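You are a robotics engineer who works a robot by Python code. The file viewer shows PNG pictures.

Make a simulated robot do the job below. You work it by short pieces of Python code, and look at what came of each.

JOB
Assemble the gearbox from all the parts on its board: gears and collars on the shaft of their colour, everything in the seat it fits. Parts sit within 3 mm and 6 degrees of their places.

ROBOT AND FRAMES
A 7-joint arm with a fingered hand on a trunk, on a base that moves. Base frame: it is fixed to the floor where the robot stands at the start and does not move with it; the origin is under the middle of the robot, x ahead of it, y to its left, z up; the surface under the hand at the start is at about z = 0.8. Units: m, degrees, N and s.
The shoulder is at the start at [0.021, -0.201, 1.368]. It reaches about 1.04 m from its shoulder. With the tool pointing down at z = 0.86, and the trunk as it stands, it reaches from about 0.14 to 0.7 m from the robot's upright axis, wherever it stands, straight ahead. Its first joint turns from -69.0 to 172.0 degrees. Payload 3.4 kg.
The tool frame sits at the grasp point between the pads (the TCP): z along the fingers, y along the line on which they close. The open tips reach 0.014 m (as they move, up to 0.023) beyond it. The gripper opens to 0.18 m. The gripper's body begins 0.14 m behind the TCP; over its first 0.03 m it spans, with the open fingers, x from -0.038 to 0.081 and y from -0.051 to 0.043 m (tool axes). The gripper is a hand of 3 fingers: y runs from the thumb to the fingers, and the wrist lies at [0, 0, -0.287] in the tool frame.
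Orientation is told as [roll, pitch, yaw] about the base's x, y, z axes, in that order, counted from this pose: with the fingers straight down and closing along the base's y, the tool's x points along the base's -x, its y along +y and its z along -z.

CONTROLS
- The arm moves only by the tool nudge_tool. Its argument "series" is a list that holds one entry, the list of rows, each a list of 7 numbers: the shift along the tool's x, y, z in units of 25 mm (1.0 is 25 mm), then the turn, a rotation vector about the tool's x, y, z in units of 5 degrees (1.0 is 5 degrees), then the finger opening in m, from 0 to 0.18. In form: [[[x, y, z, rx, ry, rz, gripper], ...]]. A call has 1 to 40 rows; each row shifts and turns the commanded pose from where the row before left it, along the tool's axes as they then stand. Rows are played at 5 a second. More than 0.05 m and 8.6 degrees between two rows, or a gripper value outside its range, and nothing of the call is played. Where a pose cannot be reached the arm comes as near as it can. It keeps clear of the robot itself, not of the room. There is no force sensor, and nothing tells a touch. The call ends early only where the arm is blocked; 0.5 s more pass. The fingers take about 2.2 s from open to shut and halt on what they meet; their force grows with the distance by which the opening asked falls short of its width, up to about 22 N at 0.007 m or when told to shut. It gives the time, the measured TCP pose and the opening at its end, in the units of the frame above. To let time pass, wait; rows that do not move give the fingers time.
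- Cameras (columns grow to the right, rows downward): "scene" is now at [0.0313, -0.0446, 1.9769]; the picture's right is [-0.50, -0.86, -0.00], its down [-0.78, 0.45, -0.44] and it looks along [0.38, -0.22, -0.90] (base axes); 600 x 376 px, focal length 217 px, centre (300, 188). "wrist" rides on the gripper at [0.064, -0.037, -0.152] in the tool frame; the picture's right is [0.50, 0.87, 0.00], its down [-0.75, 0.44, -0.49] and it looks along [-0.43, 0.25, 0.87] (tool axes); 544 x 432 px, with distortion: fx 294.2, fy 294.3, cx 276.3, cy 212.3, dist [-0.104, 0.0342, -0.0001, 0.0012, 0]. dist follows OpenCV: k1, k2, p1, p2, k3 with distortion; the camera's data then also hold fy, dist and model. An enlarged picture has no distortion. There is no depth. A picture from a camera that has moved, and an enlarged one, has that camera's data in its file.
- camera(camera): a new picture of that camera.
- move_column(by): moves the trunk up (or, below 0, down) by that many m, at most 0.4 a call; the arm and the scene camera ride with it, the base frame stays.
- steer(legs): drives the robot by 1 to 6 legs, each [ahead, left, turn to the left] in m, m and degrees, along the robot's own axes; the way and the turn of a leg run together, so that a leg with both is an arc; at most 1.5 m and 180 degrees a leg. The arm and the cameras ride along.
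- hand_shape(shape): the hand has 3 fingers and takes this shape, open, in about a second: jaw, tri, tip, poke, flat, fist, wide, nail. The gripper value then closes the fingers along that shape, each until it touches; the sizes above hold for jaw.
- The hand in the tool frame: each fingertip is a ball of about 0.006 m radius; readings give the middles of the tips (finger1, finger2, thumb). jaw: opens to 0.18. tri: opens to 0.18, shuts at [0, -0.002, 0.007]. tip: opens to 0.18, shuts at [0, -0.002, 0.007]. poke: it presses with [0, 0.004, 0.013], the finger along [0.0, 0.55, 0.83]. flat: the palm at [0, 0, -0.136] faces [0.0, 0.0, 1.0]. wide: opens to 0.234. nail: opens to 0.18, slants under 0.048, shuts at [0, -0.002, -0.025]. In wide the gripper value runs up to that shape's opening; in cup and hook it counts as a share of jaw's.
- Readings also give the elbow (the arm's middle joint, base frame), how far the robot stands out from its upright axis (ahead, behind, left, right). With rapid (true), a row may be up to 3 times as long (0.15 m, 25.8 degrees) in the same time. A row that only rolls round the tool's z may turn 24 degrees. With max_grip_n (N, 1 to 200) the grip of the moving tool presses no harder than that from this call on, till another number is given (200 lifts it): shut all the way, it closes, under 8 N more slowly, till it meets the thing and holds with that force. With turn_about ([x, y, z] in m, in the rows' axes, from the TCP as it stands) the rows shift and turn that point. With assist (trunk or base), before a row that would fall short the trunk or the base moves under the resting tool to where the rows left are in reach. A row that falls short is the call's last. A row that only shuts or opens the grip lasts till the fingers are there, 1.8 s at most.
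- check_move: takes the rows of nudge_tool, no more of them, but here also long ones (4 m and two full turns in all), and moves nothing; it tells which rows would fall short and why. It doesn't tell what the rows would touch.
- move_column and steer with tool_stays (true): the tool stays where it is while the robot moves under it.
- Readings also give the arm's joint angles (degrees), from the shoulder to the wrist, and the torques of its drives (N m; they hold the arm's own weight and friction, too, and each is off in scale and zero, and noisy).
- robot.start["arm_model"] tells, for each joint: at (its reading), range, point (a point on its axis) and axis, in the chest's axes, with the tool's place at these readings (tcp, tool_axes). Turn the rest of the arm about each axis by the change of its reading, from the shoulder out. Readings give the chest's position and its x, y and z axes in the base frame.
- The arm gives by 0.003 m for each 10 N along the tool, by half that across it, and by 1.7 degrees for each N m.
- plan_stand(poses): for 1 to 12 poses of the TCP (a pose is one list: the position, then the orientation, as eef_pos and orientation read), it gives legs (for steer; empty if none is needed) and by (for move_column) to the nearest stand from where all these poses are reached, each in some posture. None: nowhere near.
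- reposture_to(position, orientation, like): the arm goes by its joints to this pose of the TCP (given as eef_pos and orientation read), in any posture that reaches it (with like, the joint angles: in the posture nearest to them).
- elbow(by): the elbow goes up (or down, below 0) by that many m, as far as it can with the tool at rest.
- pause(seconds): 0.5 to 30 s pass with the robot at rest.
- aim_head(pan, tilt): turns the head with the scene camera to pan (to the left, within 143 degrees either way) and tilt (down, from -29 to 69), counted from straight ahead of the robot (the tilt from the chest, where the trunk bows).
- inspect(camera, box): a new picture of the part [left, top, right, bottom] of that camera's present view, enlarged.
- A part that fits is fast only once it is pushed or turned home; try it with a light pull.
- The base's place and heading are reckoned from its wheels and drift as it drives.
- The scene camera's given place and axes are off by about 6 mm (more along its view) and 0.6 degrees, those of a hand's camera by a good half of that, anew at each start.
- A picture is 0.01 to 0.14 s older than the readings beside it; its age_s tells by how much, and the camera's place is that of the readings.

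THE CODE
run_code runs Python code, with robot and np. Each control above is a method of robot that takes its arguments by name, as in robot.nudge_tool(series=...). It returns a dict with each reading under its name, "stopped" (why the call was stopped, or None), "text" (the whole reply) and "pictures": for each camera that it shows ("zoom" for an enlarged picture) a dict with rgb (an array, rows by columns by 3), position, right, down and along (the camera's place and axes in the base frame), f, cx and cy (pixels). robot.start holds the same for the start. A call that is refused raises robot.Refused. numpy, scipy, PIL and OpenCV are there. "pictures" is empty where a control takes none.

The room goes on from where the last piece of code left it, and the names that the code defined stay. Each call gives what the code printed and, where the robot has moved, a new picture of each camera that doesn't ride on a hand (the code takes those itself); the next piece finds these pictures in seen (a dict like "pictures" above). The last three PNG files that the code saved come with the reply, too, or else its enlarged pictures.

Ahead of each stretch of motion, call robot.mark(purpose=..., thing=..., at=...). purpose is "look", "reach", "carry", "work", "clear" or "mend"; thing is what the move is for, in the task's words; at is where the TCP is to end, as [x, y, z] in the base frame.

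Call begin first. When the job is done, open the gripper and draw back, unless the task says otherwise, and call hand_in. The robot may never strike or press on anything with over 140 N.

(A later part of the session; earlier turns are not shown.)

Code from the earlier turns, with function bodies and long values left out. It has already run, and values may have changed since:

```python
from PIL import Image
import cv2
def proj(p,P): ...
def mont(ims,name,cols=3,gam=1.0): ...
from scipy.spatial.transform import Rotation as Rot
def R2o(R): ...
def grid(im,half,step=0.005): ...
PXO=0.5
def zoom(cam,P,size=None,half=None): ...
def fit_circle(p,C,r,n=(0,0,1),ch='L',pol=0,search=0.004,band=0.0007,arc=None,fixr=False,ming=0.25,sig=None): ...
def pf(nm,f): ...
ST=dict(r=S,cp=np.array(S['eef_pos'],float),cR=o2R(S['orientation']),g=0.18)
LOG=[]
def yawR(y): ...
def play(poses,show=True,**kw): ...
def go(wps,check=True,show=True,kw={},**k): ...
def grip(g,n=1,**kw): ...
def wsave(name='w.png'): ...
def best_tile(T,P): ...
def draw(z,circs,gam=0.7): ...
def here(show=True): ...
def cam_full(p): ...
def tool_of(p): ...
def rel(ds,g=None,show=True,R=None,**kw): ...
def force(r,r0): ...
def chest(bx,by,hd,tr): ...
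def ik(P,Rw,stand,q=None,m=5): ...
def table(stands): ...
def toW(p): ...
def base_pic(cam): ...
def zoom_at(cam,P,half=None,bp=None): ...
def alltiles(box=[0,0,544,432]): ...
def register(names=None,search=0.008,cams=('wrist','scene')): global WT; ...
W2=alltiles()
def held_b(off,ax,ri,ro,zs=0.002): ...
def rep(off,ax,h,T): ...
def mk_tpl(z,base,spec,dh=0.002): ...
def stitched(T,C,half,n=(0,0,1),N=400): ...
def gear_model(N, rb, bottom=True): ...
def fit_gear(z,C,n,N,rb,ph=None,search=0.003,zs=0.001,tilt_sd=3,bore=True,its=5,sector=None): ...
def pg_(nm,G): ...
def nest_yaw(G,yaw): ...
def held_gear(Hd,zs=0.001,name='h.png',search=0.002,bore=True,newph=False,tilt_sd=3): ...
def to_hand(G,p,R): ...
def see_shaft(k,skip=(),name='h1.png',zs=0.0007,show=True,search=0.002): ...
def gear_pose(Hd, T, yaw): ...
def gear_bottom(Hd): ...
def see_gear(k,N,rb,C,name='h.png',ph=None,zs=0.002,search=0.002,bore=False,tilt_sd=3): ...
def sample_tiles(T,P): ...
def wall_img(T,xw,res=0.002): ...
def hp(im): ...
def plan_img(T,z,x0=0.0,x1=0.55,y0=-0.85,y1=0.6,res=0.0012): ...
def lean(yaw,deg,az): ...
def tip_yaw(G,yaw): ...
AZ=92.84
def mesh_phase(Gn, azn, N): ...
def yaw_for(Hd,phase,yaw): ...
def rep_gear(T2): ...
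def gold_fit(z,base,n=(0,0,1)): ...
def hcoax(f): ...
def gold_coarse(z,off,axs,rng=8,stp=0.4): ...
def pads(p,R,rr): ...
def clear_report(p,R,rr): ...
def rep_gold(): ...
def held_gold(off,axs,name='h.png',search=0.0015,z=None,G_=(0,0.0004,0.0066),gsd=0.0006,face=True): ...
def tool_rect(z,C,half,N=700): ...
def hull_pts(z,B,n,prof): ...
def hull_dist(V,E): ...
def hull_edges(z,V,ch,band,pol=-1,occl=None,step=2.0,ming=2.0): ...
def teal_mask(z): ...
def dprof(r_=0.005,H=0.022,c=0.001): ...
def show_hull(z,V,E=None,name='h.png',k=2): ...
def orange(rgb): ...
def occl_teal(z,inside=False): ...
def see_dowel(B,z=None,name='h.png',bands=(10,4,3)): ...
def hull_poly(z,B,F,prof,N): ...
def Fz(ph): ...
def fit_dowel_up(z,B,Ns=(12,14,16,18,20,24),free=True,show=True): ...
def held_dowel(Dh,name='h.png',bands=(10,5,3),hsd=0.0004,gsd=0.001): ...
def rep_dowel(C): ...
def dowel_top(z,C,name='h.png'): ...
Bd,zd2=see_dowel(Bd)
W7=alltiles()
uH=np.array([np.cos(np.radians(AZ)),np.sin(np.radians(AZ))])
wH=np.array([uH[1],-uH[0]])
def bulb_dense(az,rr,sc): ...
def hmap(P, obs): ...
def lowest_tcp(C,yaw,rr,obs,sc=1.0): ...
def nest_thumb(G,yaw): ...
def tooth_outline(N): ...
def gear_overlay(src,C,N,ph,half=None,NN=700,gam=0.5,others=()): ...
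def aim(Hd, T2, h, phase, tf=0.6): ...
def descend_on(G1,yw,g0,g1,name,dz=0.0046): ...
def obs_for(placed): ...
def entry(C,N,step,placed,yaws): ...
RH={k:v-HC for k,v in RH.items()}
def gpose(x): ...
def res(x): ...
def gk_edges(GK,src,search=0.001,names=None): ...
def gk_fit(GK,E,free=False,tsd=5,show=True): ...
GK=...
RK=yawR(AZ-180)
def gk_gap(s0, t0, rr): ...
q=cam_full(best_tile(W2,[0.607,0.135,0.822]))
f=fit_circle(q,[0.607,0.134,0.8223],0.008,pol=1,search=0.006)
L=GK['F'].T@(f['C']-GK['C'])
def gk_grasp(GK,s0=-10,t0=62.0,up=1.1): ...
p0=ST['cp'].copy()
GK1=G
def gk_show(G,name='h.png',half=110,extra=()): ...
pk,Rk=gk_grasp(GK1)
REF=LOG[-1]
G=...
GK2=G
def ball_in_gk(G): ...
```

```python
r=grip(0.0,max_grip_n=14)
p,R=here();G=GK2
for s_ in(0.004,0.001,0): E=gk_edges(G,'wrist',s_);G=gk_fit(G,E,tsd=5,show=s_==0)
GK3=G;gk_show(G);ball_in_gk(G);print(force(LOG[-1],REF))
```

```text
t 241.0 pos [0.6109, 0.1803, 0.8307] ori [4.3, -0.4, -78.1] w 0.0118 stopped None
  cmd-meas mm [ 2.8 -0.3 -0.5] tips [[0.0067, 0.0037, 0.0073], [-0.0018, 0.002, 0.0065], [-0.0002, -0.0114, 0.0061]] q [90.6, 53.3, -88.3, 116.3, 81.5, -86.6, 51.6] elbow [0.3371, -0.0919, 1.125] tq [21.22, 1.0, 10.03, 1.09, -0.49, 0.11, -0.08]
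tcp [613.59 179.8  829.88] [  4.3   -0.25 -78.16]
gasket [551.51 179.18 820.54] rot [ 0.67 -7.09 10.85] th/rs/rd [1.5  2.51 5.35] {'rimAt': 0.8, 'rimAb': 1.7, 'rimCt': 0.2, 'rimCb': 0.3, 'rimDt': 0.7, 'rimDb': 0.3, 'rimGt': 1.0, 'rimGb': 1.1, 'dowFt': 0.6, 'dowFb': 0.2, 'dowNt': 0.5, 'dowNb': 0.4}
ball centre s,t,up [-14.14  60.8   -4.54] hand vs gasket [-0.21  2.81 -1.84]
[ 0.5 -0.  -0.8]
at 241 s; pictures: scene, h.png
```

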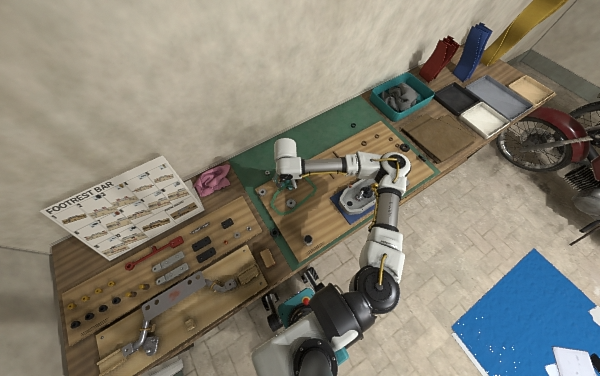

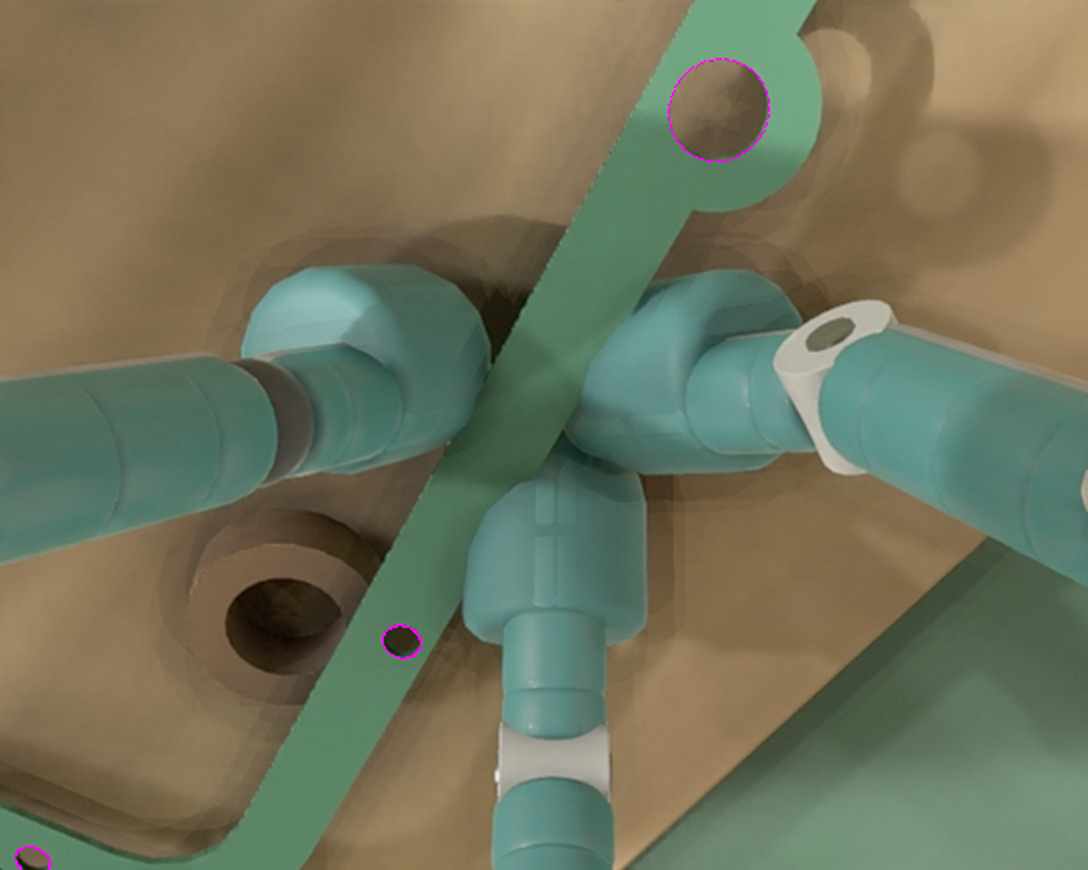

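```python
robot.mark(purpose='carry',thing='gasket',at=[0.445,-0.1,0.875])
def gk_hand(G):
    p,R=ST['cp'],ST['cR'];return dict(G,C=R.T@(G['C']-p),F=R.T@G['F'])
def gk_world(Hk):
    p,R=ST['cp'],ST['cR'];return dict(Hk,C=p+R@Hk['C'],F=R@Hk['F'])
Hk=gk_hand(GK3)
r=rel([[0,0,3],[0,0,6.5],[0,0,10]])
p,R=here();G=gk_world(Hk)
for s_ in(0.005,0.002,0): E=gk_edges(G,'wrist',s_);G=gk_fit(G,E,tsd=5,show=s_==0)
gk_show(G);ball_in_gk(G);print({k:round((G['C']+G['F'][:,:2]@RH[k])[2]*1000,1) for k in RH});w=wsave()
```

```text
t 242.3 pos [0.6108, 0.1797, 0.8409] ori [4.3, -0.4, -78.1] w 0.0042 stopped None
  cmd-meas mm [ 2.8  0.1 -1. ] tips [[0.0044, 0.0002, 0.0056], [-0.003, -0.0005, 0.0071], [-0.0004, -0.0085, 0.0062]] q [91.6, 53.3, -88.5, 116.2, 82.5, -86.9, 51.5] elbow [0.3391, -0.0913, 1.1334] tq [21.8, 1.59, 10.3, 0.6, -0.55, 0.14, -0.09]
tcp [614.11 178.34 841.03] [  4.41  -0.3  -78.13]
gasket [554.26 177.58 831.  ] rot [  1.19 -15.5   10.07] th/rs/rd [1.5  2.58 5.35] {'rimAt': 0.6, 'rimAb': 1.2, 'rimCt': 1.0, 'rimCb': 0.7, 'rimDt': 1.2, 'rimDb': 0.2, 'rimGt': 0.7, 'rimGb': 0.4, 'dowFt': 0.9, 'dowFb': 0.4, 'dowNt': 0.7, 'dowNb': 0.9}
ball centre s,t,up [-12.65  57.68 -12.29] hand vs gasket [-0.09 11.11 -1.08]
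{'rimA': np.float64(839.8), 'rimB': np.float64(826.9), 'rimC': np.float64(847.0), 'rimD': np.float64(816.0), 'rimE': np.float64(815.2), 'rimF': np.float64(829.3), 'rimG': np.float64(841.4), 'dowF': np.float64(846.0), 'dowN': np.float64(816.7)}
at 242 s; pictures: scene, h.png, w.png
```

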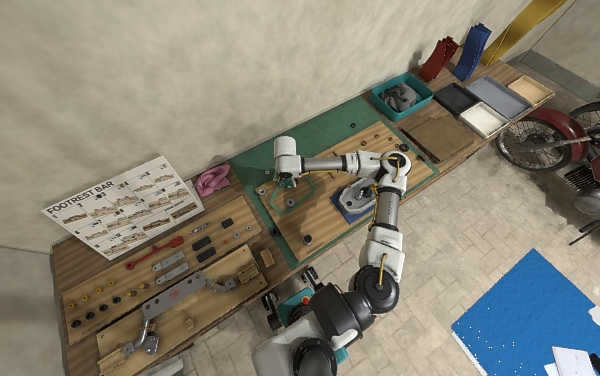

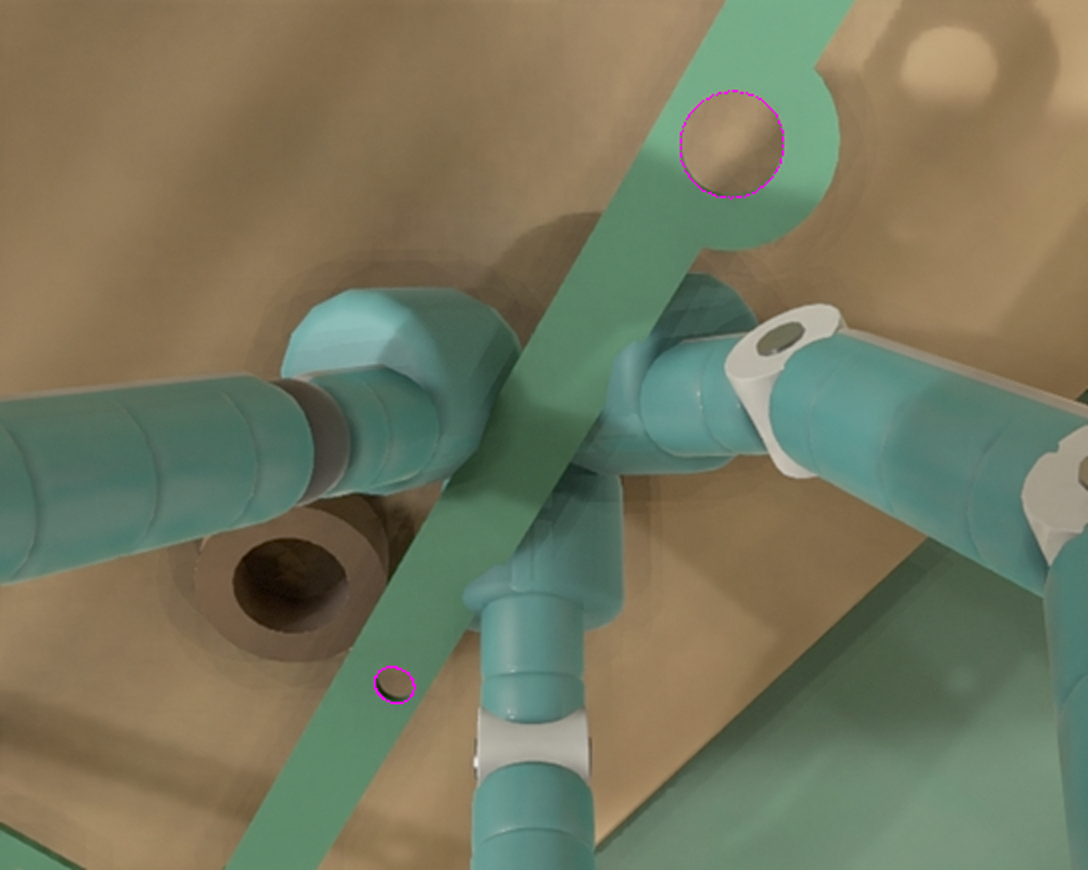

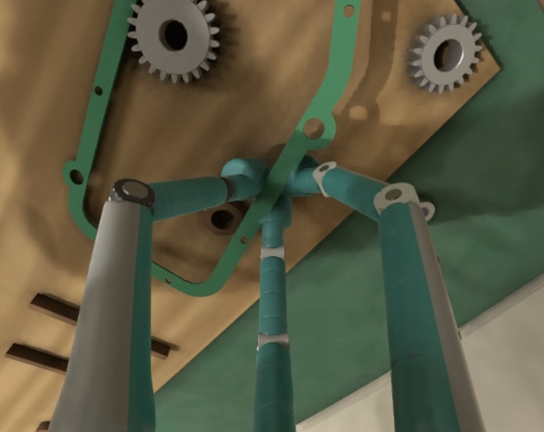

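```python
GK4=G
def tool_view(T,half=0.045,N=900):
    q0=cam_full(T[0]);p,R=tool_of(q0);al=np.array([-0.43,0.25,0.87]);al/=np.linalg.norm(al);ri=np.array([0.5,0.87,0]);ri-=al*(ri@al);ri/=np.linalg.norm(ri);dn=np.cross(al,ri)
    c=R.T@(q0['position']-p);D=(np.array([0,0,0.007])-c)@al;f=N/2/half*D
    s=(np.arange(N)+0.5-N/2)/f;V,U=np.meshgrid(s,s,indexing='ij');c0=np.array([0,0,0.007])-c;u0,v0=c0@ri/D,c0@dn/D
    P=p+(c+D*(al+(U+u0)[...,None]*ri+(V+v0)[...,None]*dn))@R.T;out=np.zeros((N,N,3),np.uint8);best=np.full((N,N),-1.)
    for t in T:
        q=cam_full(t);uv=(proj(q,P)-PXO).astype(np.float32);H,W=q['rgb'].shape[:2];m_=np.minimum(np.minimum(uv[...,0],W-1-uv[...,0]),np.minimum(uv[...,1],H-1-uv[...,1]));k=(m_>best)&(m_>=0)
        if k.any(): out[k]=cv2.remap(q['rgb'],uv[...,0],uv[...,1],cv2.INTER_CUBIC)[k];best[k]=m_[k]
    def pr(X):
        d=np.array(X)-c;return np.stack([(d@ri/(d@al)-u0)*f+N/2-0.5,(d@dn/(d@al)-v0)*f+N/2-0.5],-1),f/(d@al)
    return (255*(out/255.)**.6).astype(np.uint8),pr
ims=[]
for T,rr,half in(([zd2],14.8,0.025),(W7,20.3,0.035)):
    im,pr=tool_view(T,half)
    for az in(30,150,-90):
        for zz,col in((7,(255,0,255)),(11,(255,255,0))):
            uv,k=pr(np.array([rr*np.cos(np.radians(az)),rr*np.sin(np.radians(az)),zz])/1000);cv2.circle(im,tuple(int(round(x)) for x in uv),int(round(0.006*k)),col,1)
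    ims.append(im)
mont(ims,'h.png',cols=2)
```

```text
at 242 s; pictures: h.png
```

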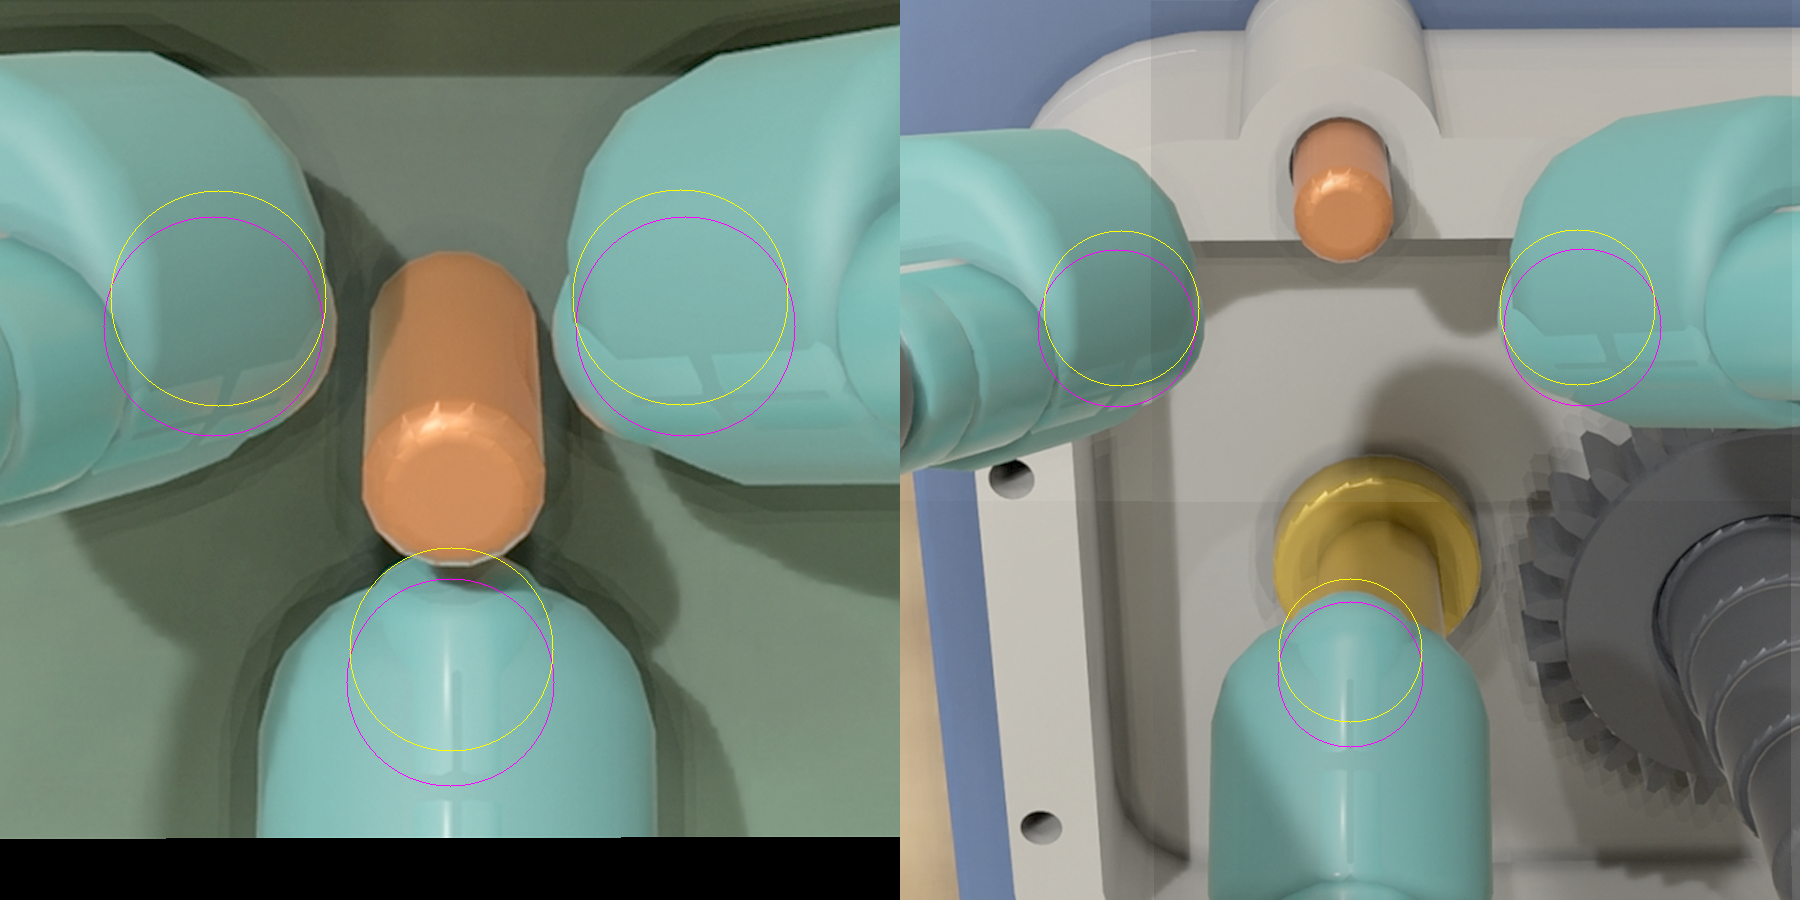

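```python
def gk_rect(T,G,s0,t0,half,N=800,dz=0):
    s=np.linspace(half,-half,N);A,B_=np.meshgrid(s,s,indexing='ij')   # rows: t (up), columns: s (left)
    L=((s0+B_)[...,None]*uH+(t0+A)[...,None]*wH)/1000;P=G['C']+L@G['F'][:,:2].T+dz*G['F'][:,2]
    out=np.zeros((N,N,3),np.uint8);best=np.full((N,N),-1.)
    for t in T:
        q=cam_full(t);uv=(proj(q,P)-PXO).astype(np.float32);H,W=q['rgb'].shape[:2];m_=np.minimum(np.minimum(uv[...,0],W-1-uv[...,0]),np.minimum(uv[...,1],H-1-uv[...,1]));k=(m_>best)&(m_>=0)
        if k.any(): out[k]=cv2.remap(q['rgb'],uv[...,0],uv[...,1],cv2.INTER_CUBIC)[k];best[k]=m_[k]
    return (255*(out/255.)**.7).astype(np.uint8)
G=GK
for s_ in(0.002,0): G=gk_fit(G,gk_edges(G,W2,s_),show=False)
im=gk_rect(W2,G,-85,35,40);Image.fromarray(grid(im,0.04,0.005)).save('h.png')
W9=alltiles();Image.fromarray(grid(gk_rect(W9,GK4,-10,45,50),0.05,0.005)).save('h1.png')
```

```text
at 242 s; pictures: h.png, h1.png
```

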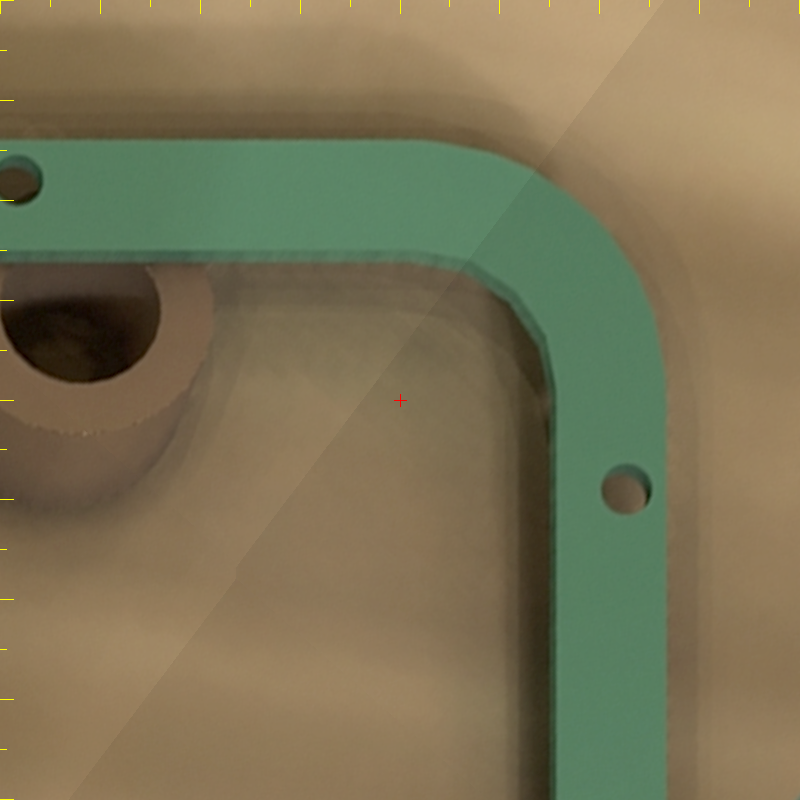

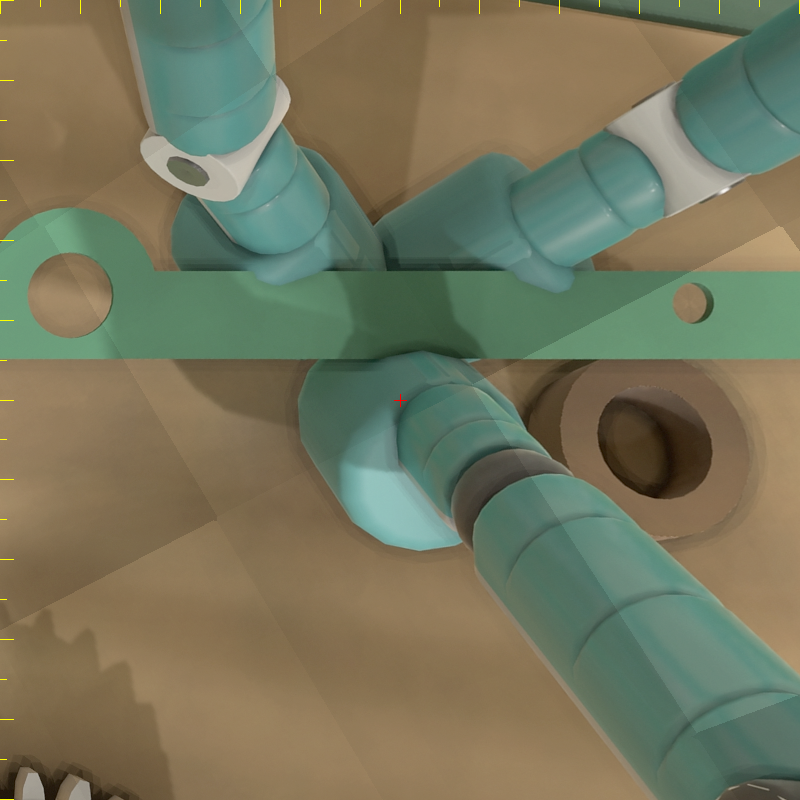

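```python
robot.mark(purpose='mend',thing='gasket',at=[0.610,0.179,0.831])
c=ST['cp'].copy();R_=ST['cR'];dd=np.array([-3.6,-0.4,-10.0])/1000
r=play([(c+dd*0.5,R_,0.0),(c+dd,R_,0.0),(c+dd,R_,0.008),(c+dd,R_,0.015),(c+dd,R_,0.022),(c+dd,R_,0.03)])
p,R=here();G=dict(GK2);G['C']=G['C']+[-0.001,0.001,0]
for s_ in(0.005,0.002,0): E=gk_edges(G,'wrist',s_);G=gk_fit(G,E,tsd=5,show=s_==0)
GK5=G;gk_show(G);ball_in_gk(G);print({k:round((G['C']+G['F'][:,:2]@RH[k])[2]*1000,1) for k in RH});w=wsave()
```

```text
t 244.5 pos [0.6082, 0.1805, 0.8314] ori [4.3, -0.4, -78.1] w 0.0296 stopped None
  cmd-meas mm [ 2.3 -2.6 -0.4] tips [[0.018, 0.0112, 0.008], [-0.0191, 0.0113, 0.0073], [-0.0008, -0.0216, 0.0076]] q [90.6, 53.5, -88.9, 116.8, 81.4, -86.1, 51.9] elbow [0.3374, -0.0912, 1.1291] tq [21.24, 1.4, 10.17, 0.88, -0.49, 0.09, -0.09]
tcp [608.65 179.75 829.61] [  4.23  -0.33 -78.17]
gasket [549.25 178.66 817.72] rot [ 0.25 -4.5   8.88] th/rs/rd [1.5  2.51 5.35] {'rimAt': 0.8, 'rimAb': 1.6, 'rimCt': 0.9, 'rimCb': 1.1, 'rimDt': 0.6, 'rimDb': 0.2, 'rimGt': 0.5, 'rimGb': 1.0, 'dowFt': 0.3, 'dowFb': 0.3, 'dowNt': 0.3, 'dowNb': 0.3}
ball centre s,t,up [-11.06  59.1    0.97] hand vs gasket [-0.01  0.26  0.12]
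{'rimA': np.float64(820.4), 'rimB': np.float64(816.6), 'rimC': np.float64(822.5), 'rimD': np.float64(813.3), 'rimE': np.float64(813.1), 'rimF': np.float64(817.1), 'rimG': np.float64(820.7), 'dowF': np.float64(822.1), 'dowN': np.float64(813.6)}
at 245 s; pictures: scene, h.png, w.png
```

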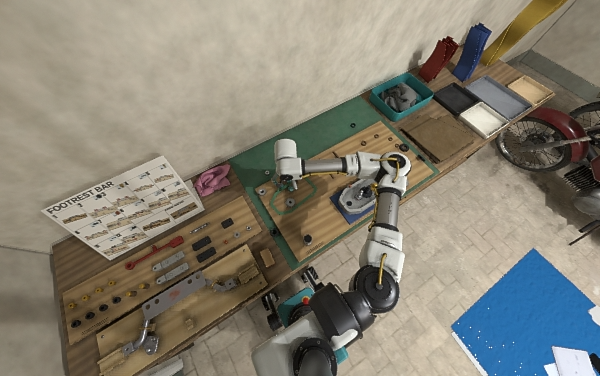

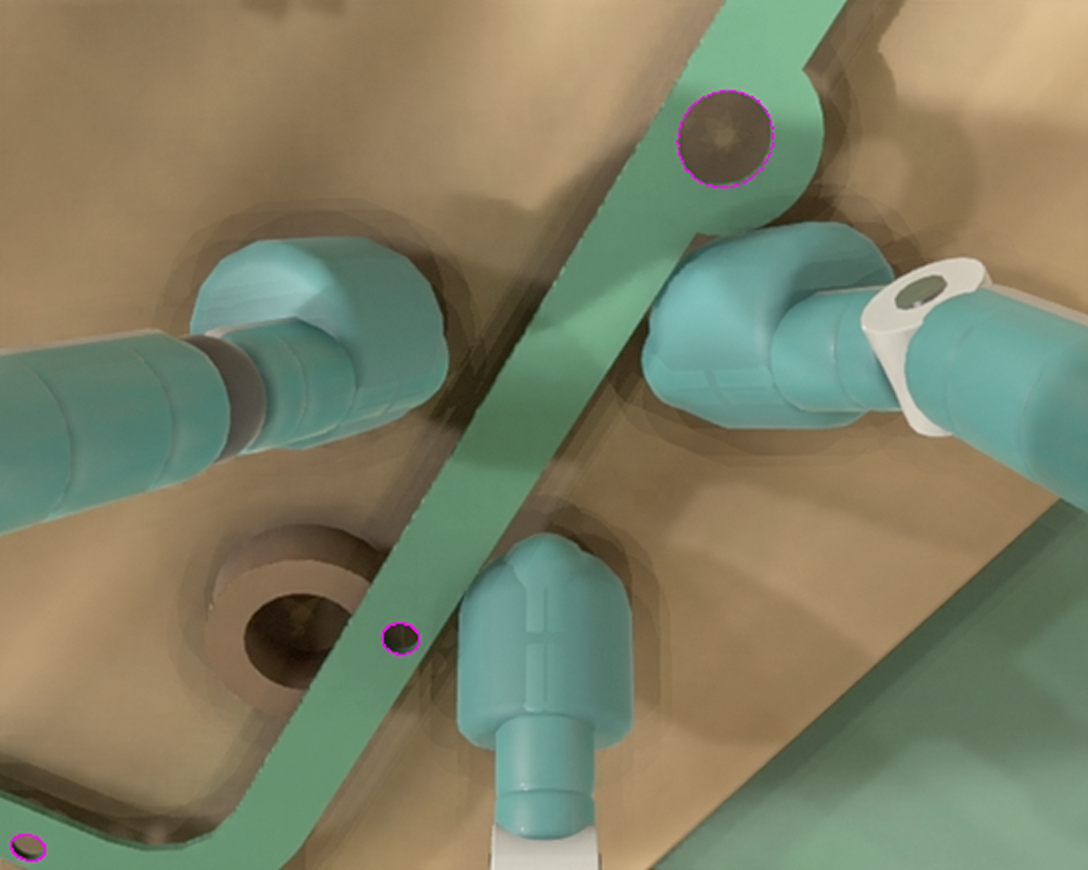

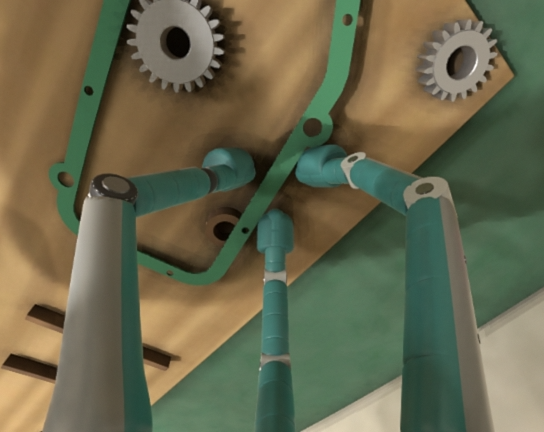

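```python
def gk_grasp(G,s0,t0,up,ln=2.0):
    Rg=G['F']@Rot.from_rotvec(-np.radians(ln)*np.array([uH[0],uH[1],0])).as_matrix()@RK
    ball=G['C']+G['F']@np.array([*((s0*uH+t0*wH)/1000),-G['th']/2+up/1000]);return ball-Rg@np.array([0,0,0.007]),Rg
pk,Rk=gk_grasp(GK5,31.2,60.9,1.45);print(pk,R2o(Rk),[np.round((GK5['F'].T@(pk+Rk@np.array([16.7*np.cos(np.radians(a)),16.7*np.sin(np.radians(a)),7])/1000-GK5['C']))[2]*1000+0.75,2) for a in(30,150,-90)])
robot.mark(purpose='mend',thing='gasket',at=[float(x) for x in pk]);p0=ST['cp'].copy();out=GK5['F'][:,:2]@wH
r=go([(p0+out*0.002+[0,0,0.019],None,0.031),(pk+out*0.001+[0,0,0.019],Rk,0.031),(pk+out*0.001+[0,0,0.013],Rk,0.031)],v=0.015,v0=0.007,v1=0.005,blend=0.006,show=False)
p,R=here();G=GK5
for s_ in(0.003,0): E=gk_edges(G,'wrist',s_);G=gk_fit(G,E,tsd=0.3,show=s_==0)
GK6=G;ball_in_gk(G);REF=LOG[-1]
pk,Rk=gk_grasp(GK6,31.2,61.0,1.45)
r=go([(pk+out*0.0005+[0,0,0.006],Rk,0.030),(pk,Rk,0.028)],v=0.005,v0=0.005,v1=0.004,blend=0.002,show=False)
p,R=here()
for s_ in(0.002,0): E=gk_edges(G,'wrist',s_);G=gk_fit(G,E,tsd=0.5,show=s_==0)
GK6=G;gk_show(G,half=70);ball_in_gk(G);print(force(LOG[-1],REF),LOG[-1]['fingertips'])
```

```text
[0.60152478 0.22142999 0.82996936] [  6.49278097  -0.32528765 -78.29261612] [np.float64(1.74), np.float64(1.74), np.float64(0.87)]
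tcp [603.32 221.86 845.35] [  6.71  -0.16 -77.85]
gasket [550.74 179.05 818.85] rot [ 0.22 -4.62  8.92] th/rs/rd [1.5  2.51 5.35] {'rimAt': 0.5, 'rimAb': 1.9, 'rimCt': 0.7, 'rimCb': 1.1, 'rimDt': 0.7, 'rimDb': 0.2, 'rimEt': 0.5, 'rimEb': 0.8, 'rimGt': 0.4, 'rimGb': 1.1, 'dowFt': 0.7, 'dowFb': 0.2, 'dowNt': 0.4, 'dowNb': 0.3}
ball centre s,t,up [31.07 62.4  15.53] hand vs gasket [ 0.35 -2.09  0.38]
tcp [603.38 220.9  830.75] [ 6.630e+00 -5.000e-02 -7.827e+01]
gasket [551.11 177.82 818.28] rot [ 0.27 -4.57  8.96] th/rs/rd [1.5  2.51 5.35] {'rimAt': 0.4, 'rimAb': 1.9, 'rimCt': 0.8, 'rimCb': 1.0, 'rimDt': 0.6, 'rimDb': 0.4, 'rimEt': 0.6, 'rimEb': 0.8, 'rimGt': 0.6, 'rimGb': 0.9, 'dowFt': 0.7, 'dowFb': 0.4, 'dowNt': 0.3, 'dowNb': 0.6}
ball centre s,t,up [31.46 61.04  1.59] hand vs gasket [ 0.36 -2.06 -0.09]
[-0.  -0.1  0. ] [[0.0167, 0.0094, 0.0063], [-0.0181, 0.0099, 0.007], [0.0003, -0.02, 0.0072]]
at 247 s; pictures: scene, h.png
```

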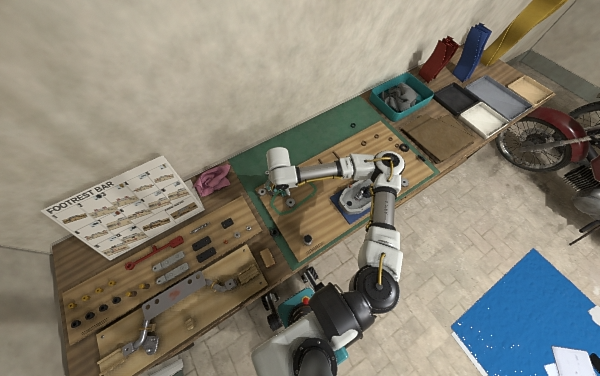

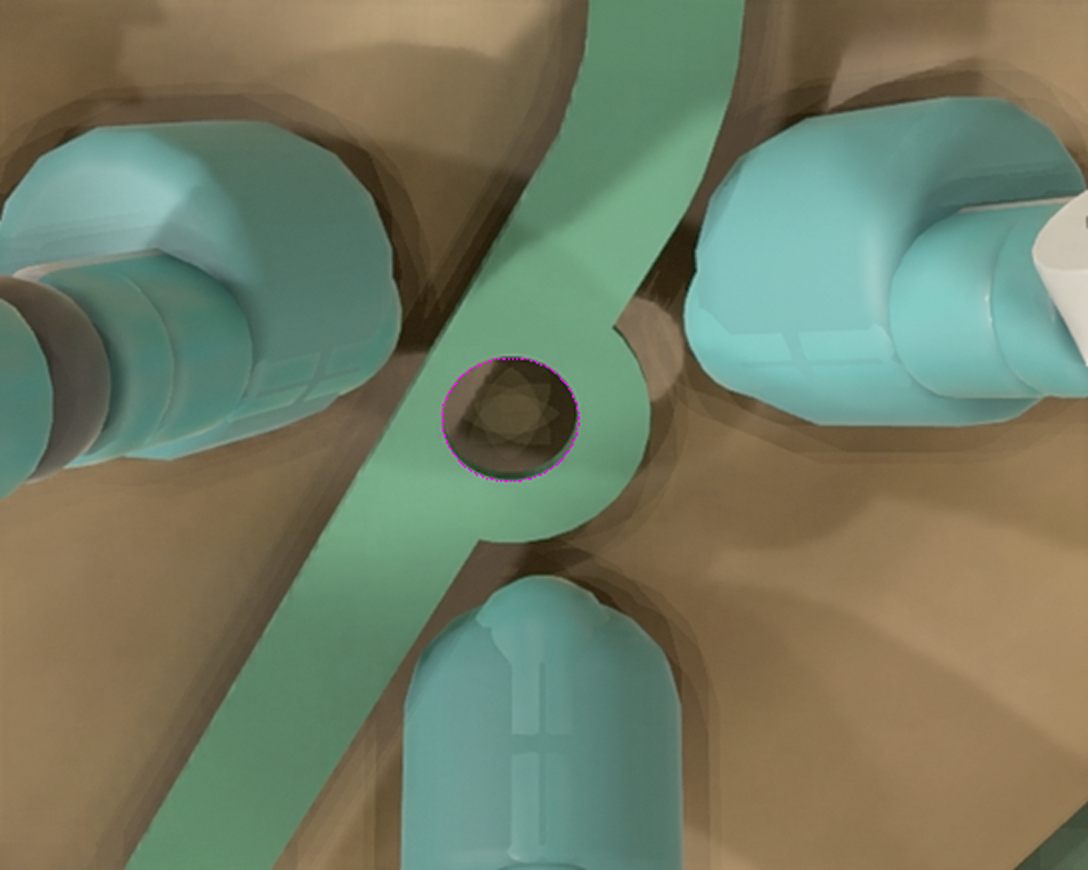

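```python
r=grip(0.016,max_grip_n=6)
p,R=here();G=GK6
for s_ in(0.003,0.001,0): E=gk_edges(G,'wrist',s_);G=gk_fit(G,E,tsd=5,show=s_==0)
GK7=G;gk_show(G,half=70);ball_in_gk(G);print(force(LOG[-1],REF),{k:round((G['C']+G['F'][:,:2]@RH[k])[2]*1000,1) for k in RH})
```

```text
t 248.2 pos [0.601, 0.2212, 0.8314] ori [6.7, -0.1, -78.4] w 0.02 stopped None
  cmd-meas mm [ 2.4 -0.3 -0.7] tips [[0.0117, 0.0065, 0.0058], [-0.0105, 0.007, 0.0067], [0.0, -0.0142, 0.0054]] q [90.5, 50.8, -89.6, 120.3, 78.7, -85.0, 58.5] elbow [0.3499, -0.0786, 1.1264] tq [20.96, 1.49, 10.18, 1.29, -0.51, 0.1, -0.05]
tcp [603.5  220.44 830.35] [ 6.650e+00 -4.000e-02 -7.828e+01]
gasket [551.57 178.03 819.15] rot [ 0.91 -4.39  8.19] th/rs/rd [1.5  2.51 5.35] {'rimAt': 0.4, 'rimAb': 2.2, 'rimCt': 0.8, 'rimCb': 1.2, 'rimDt': 0.9, 'rimDb': 0.7, 'rimEt': 0.3, 'rimEb': 0.5, 'rimGt': 0.5, 'rimGb': 1.2, 'dowFt': 0.5, 'dowFb': 0.5, 'dowNt': 0.4, 'dowNb': 0.5}
ball centre s,t,up [31.71 60.03  0.11] hand vs gasket [-0.23 -2.19  0.71]
[ 0.9  0.1 -1.4] {'rimA': np.float64(820.5), 'rimB': np.float64(816.8), 'rimC': np.float64(823.3), 'rimD': np.float64(814.7), 'rimE': np.float64(815.1), 'rimF': np.float64(819.9), 'rimG': np.float64(823.1), 'dowF': np.float64(823.9), 'dowN': np.float64(814.2)}
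at 248 s; pictures: scene, h.png
```

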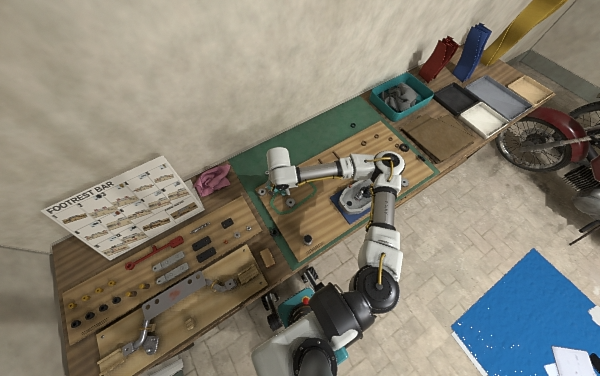

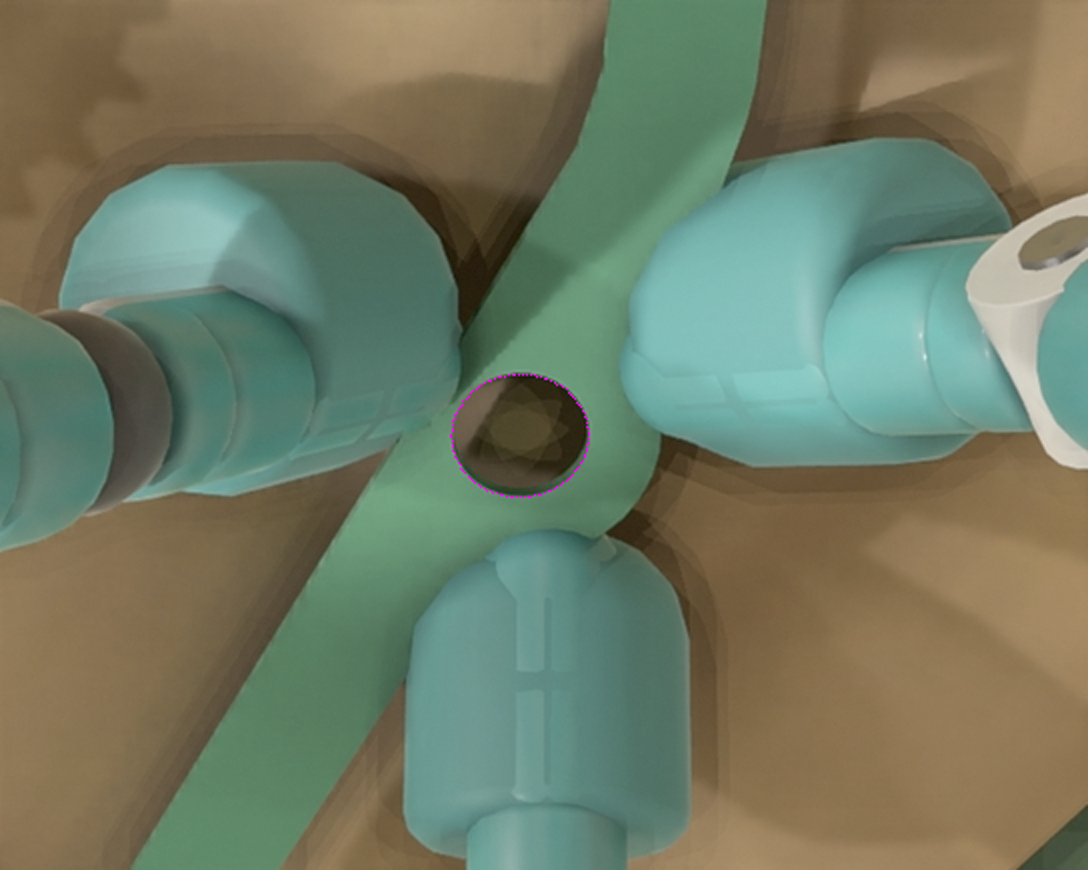

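```python
robot.mark(purpose='carry',thing='gasket',at=[0.442,-0.059,0.875])
Hk=gk_hand(GK7)
r=rel([[0,0,2.5],[0,0,5.5],[0,0,8.5]])
p,R=here();G=gk_world(Hk)
for s_ in(0.005,0.002,0): E=gk_edges(G,'wrist',s_);G=gk_fit(G,E,tsd=5,show=s_==0)
GK8=G;gk_show(G,half=70);ball_in_gk(G);print({k:round((G['C']+G['F'][:,:2]@RH[k])[2]*1000,1) for k in RH});w=wsave()
```

```text
t 249.3 pos [0.6017, 0.2221, 0.8397] ori [6.7, -0.1, -78.3] w 0.0198 stopped None
  cmd-meas mm [ 1.8 -1.7 -0.9] tips [[0.0117, 0.0065, 0.0058], [-0.0105, 0.007, 0.0067], [0.0, -0.0142, 0.0054]] q [91.1, 50.8, -89.0, 120.4, 79.5, -85.7, 58.5] elbow [0.3502, -0.0776, 1.1315] tq [21.57, 1.24, 10.19, 0.76, -0.46, 0.04, -0.08]
tcp [602.84 220.87 838.96] [ 6.630e+00  2.000e-02 -7.837e+01]
gasket [550.99 178.92 824.39] rot [ 2.87 -6.44  7.89] th/rs/rd [1.5  2.55 5.35] {'rimAt': 0.5, 'rimAb': 1.7, 'rimCt': 0.4, 'rimCb': 0.6, 'rimDt': 0.2, 'rimDb': 0.4, 'rimEt': 0.6, 'rimEb': 0.6, 'rimGt': 0.8, 'rimGb': 1.1, 'dowFt': 0.9, 'dowFb': 0.4, 'dowNt': 0.5, 'dowNb': 0.6}
ball centre s,t,up [31.7  59.98  0.18] hand vs gasket [-1.96  0.02  1.  ]
{'rimA': np.float64(823.5), 'rimB': np.float64(817.9), 'rimC': np.float64(829.4), 'rimD': np.float64(817.3), 'rimE': np.float64(819.8), 'rimF': np.float64(828.3), 'rimG': np.float64(832.6), 'dowF': np.float64(832.3), 'dowN': np.float64(815.0)}
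at 249 s; pictures: scene, h.png, w.png
```

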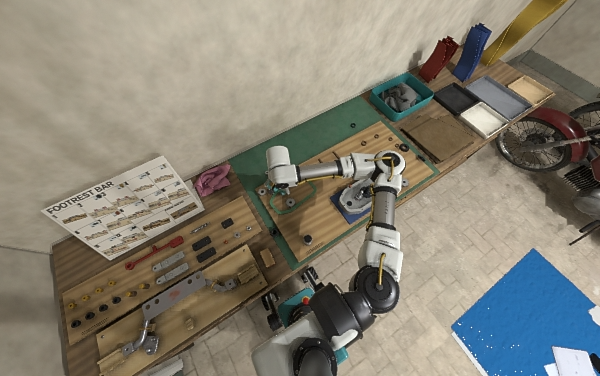

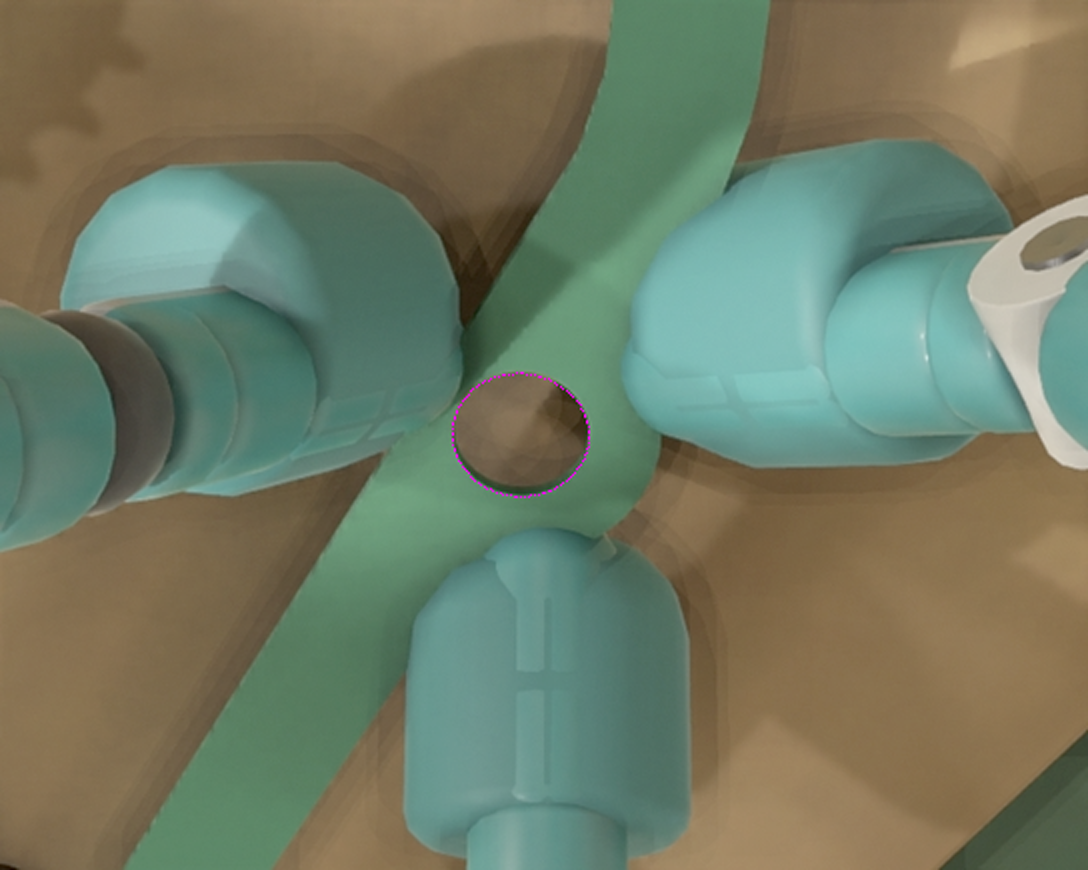

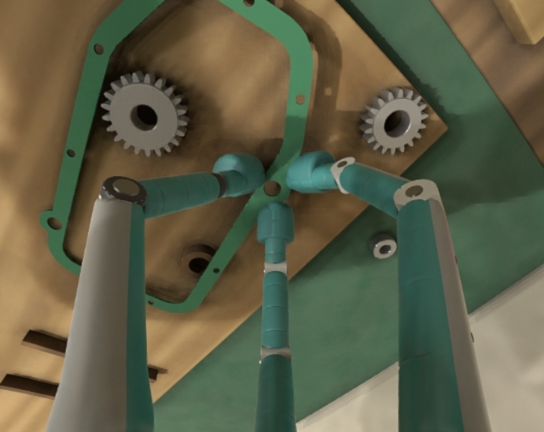

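```python
Hk=gk_hand(GK8)
r=grip(0.013,max_grip_n=13,show=True)
p,R=here();G=gk_world(Hk)
for s_ in(0.004,0.002,0): E=gk_edges(G,'wrist',s_);G=gk_fit(G,E,tsd=5,show=False)
ball_in_gk(G);print({k:round((G['C']+G['F'][:,:2]@RH[k])[2]*1000,1) for k in RH});gk_show(G,half=70,name='h1.png')
L=G['F'].T@(p+R@[0,0,0.007]-G['C']);up=(L[2]+G['th']/2)*1000;GK8=G
if -2.5<up<2:
    Hk=gk_hand(G);r=rel([[0,0,2.5],[0,0,5.5],[0,0,8.5]])
    p,R=here();G=gk_world(Hk)
    for s_ in(0.005,0.002,0): E=gk_edges(G,'wrist',s_);G=gk_fit(G,E,tsd=5,show=s_==0)
    GK9=G;gk_show(G,half=70);ball_in_gk(G);print({k:round((G['C']+G['F'][:,:2]@RH[k])[2]*1000,1) for k in RH})
```

```text
t 250.2 pos [0.6017, 0.222, 0.8399] ori [6.7, -0.1, -78.4] w 0.0105 stopped None
  cmd-meas mm [ 1.1 -1.1 -0.9] tips [[0.0106, 0.007, 0.0081], [-0.0118, 0.0056, 0.0068], [0.0, -0.0124, 0.0074]] q [91.1, 50.8, -89.0, 120.4, 79.6, -85.8, 58.5] elbow [0.3507, -0.0814, 1.1317] tq [21.1, 0.88, 9.83, 0.86, -0.53, 0.13, -0.03]
tcp [602.89 220.69 839.17] [  6.61  -0.   -78.38]
ball centre s,t,up [28.72 57.22 -7.61] hand vs gasket [0.66 6.3  1.07]
{'rimA': np.float64(835.3), 'rimB': np.float64(824.6), 'rimC': np.float64(841.4), 'rimD': np.float64(815.5), 'rimE': np.float64(814.8), 'rimF': np.float64(826.6), 'rimG': np.float64(836.7), 'dowF': np.float64(840.5), 'dowN': np.float64(816.1)}
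at 250 s; pictures: scene, h1.png
```

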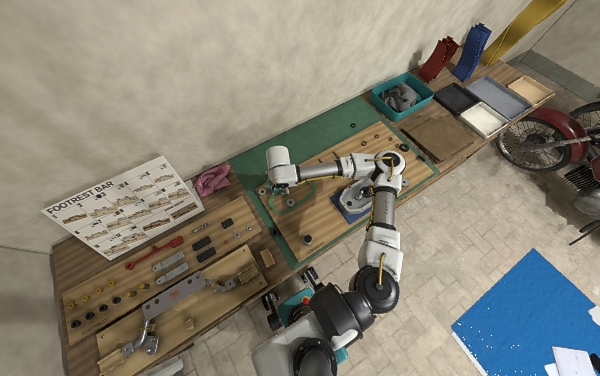

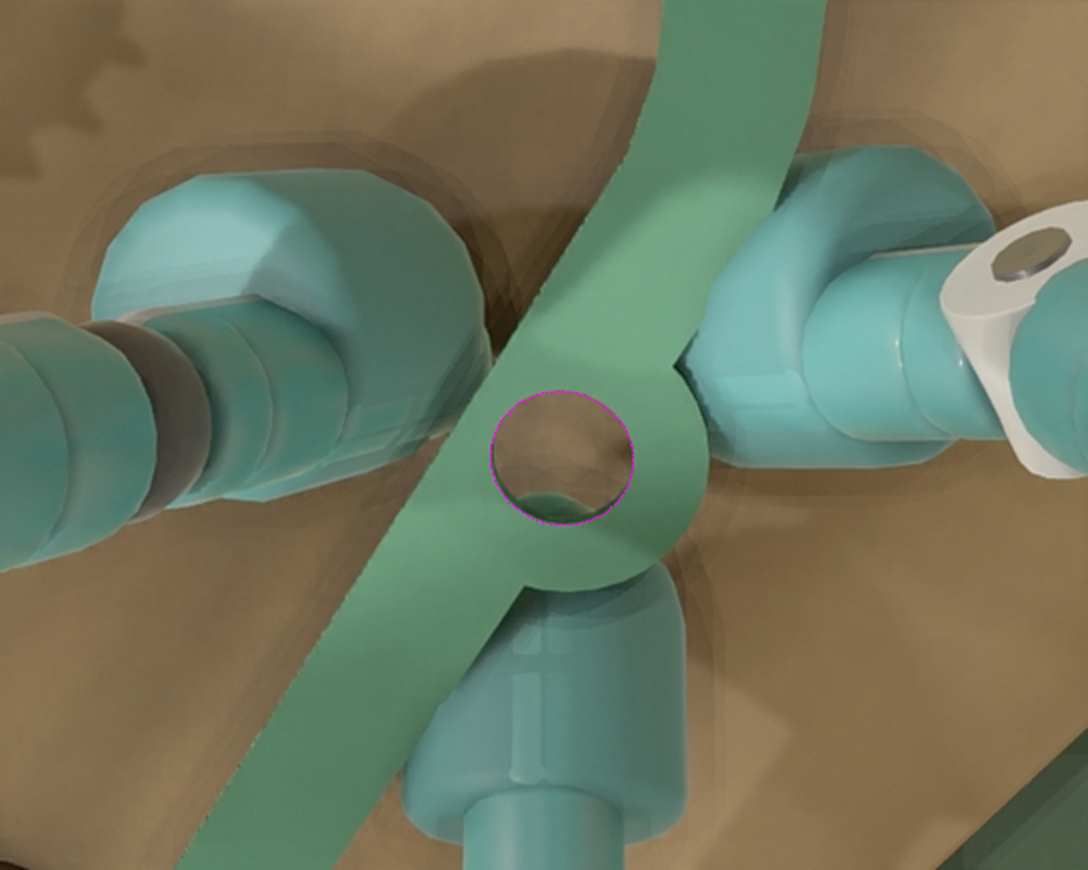

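```python
robot.mark(purpose='mend',thing='gasket',at=[0.601,0.220,0.831])
c=ST['cp'].copy();R_=ST['cR'];dd=-out*0.002+np.array([0,0,-8.6])/1000;dd[2]=-0.0086
r=play([(c+dd*0.5,R_,0.013),(c+dd,R_,0.013),(c+dd,R_,0.018),(c+dd,R_,0.023),(c+dd,R_,0.028)],max_grip_n=6)
p,R=here();G=dict(GK6)
for s_ in(0.005,0.002,0): E=gk_edges(G,'wrist',s_);G=gk_fit(G,E,tsd=5,show=s_==0)
GK6=G;gk_show(G,half=70);ball_in_gk(G);print({k:round((G['C']+G['F'][:,:2]@RH[k])[2]*1000,1) for k in RH});w=wsave()
```

```text
t 251.9 pos [0.5998, 0.2214, 0.8324] ori [6.7, -0.1, -78.4] w 0.0268 stopped None
  cmd-meas mm [ 1.1 -1.1 -1.8] tips [[0.0177, 0.0099, 0.0085], [-0.0185, 0.01, 0.0088], [0.0009, -0.0196, 0.0075]] q [90.3, 51.0, -89.4, 120.6, 78.6, -85.2, 58.7] elbow [0.3498, -0.0772, 1.125] tq [20.99, 1.47, 9.87, 0.74, -0.55, 0.1, -0.04]
tcp [600.87 220.78 831.76] [  6.6    0.   -78.39]
gasket [551.45 182.74 820.85] rot [ 0.34 -5.72  8.38] th/rs/rd [1.5  2.52 5.35] {'rimAt': 0.8, 'rimAb': 1.7, 'rimCt': 0.3, 'rimCb': 0.2, 'rimDt': 0.7, 'rimDb': 0.3, 'rimEt': 0.6, 'rimEb': 0.6, 'rimGt': 0.5, 'rimGb': 1.2, 'dowFt': 0.6, 'dowFb': 0.4, 'dowNt': 0.4, 'dowNb': 0.5}
ball centre s,t,up [27.68 56.81 -0.79] hand vs gasket [ 0.44 -0.87  0.35]
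{'rimA': np.float64(824.1), 'rimB': np.float64(819.4), 'rimC': np.float64(826.8), 'rimD': np.float64(815.3), 'rimE': np.float64(815.0), 'rimF': np.float64(820.2), 'rimG': np.float64(824.7), 'dowF': np.float64(826.5), 'dowN': np.float64(815.5)}
at 252 s; pictures: scene, h.png, w.png
```

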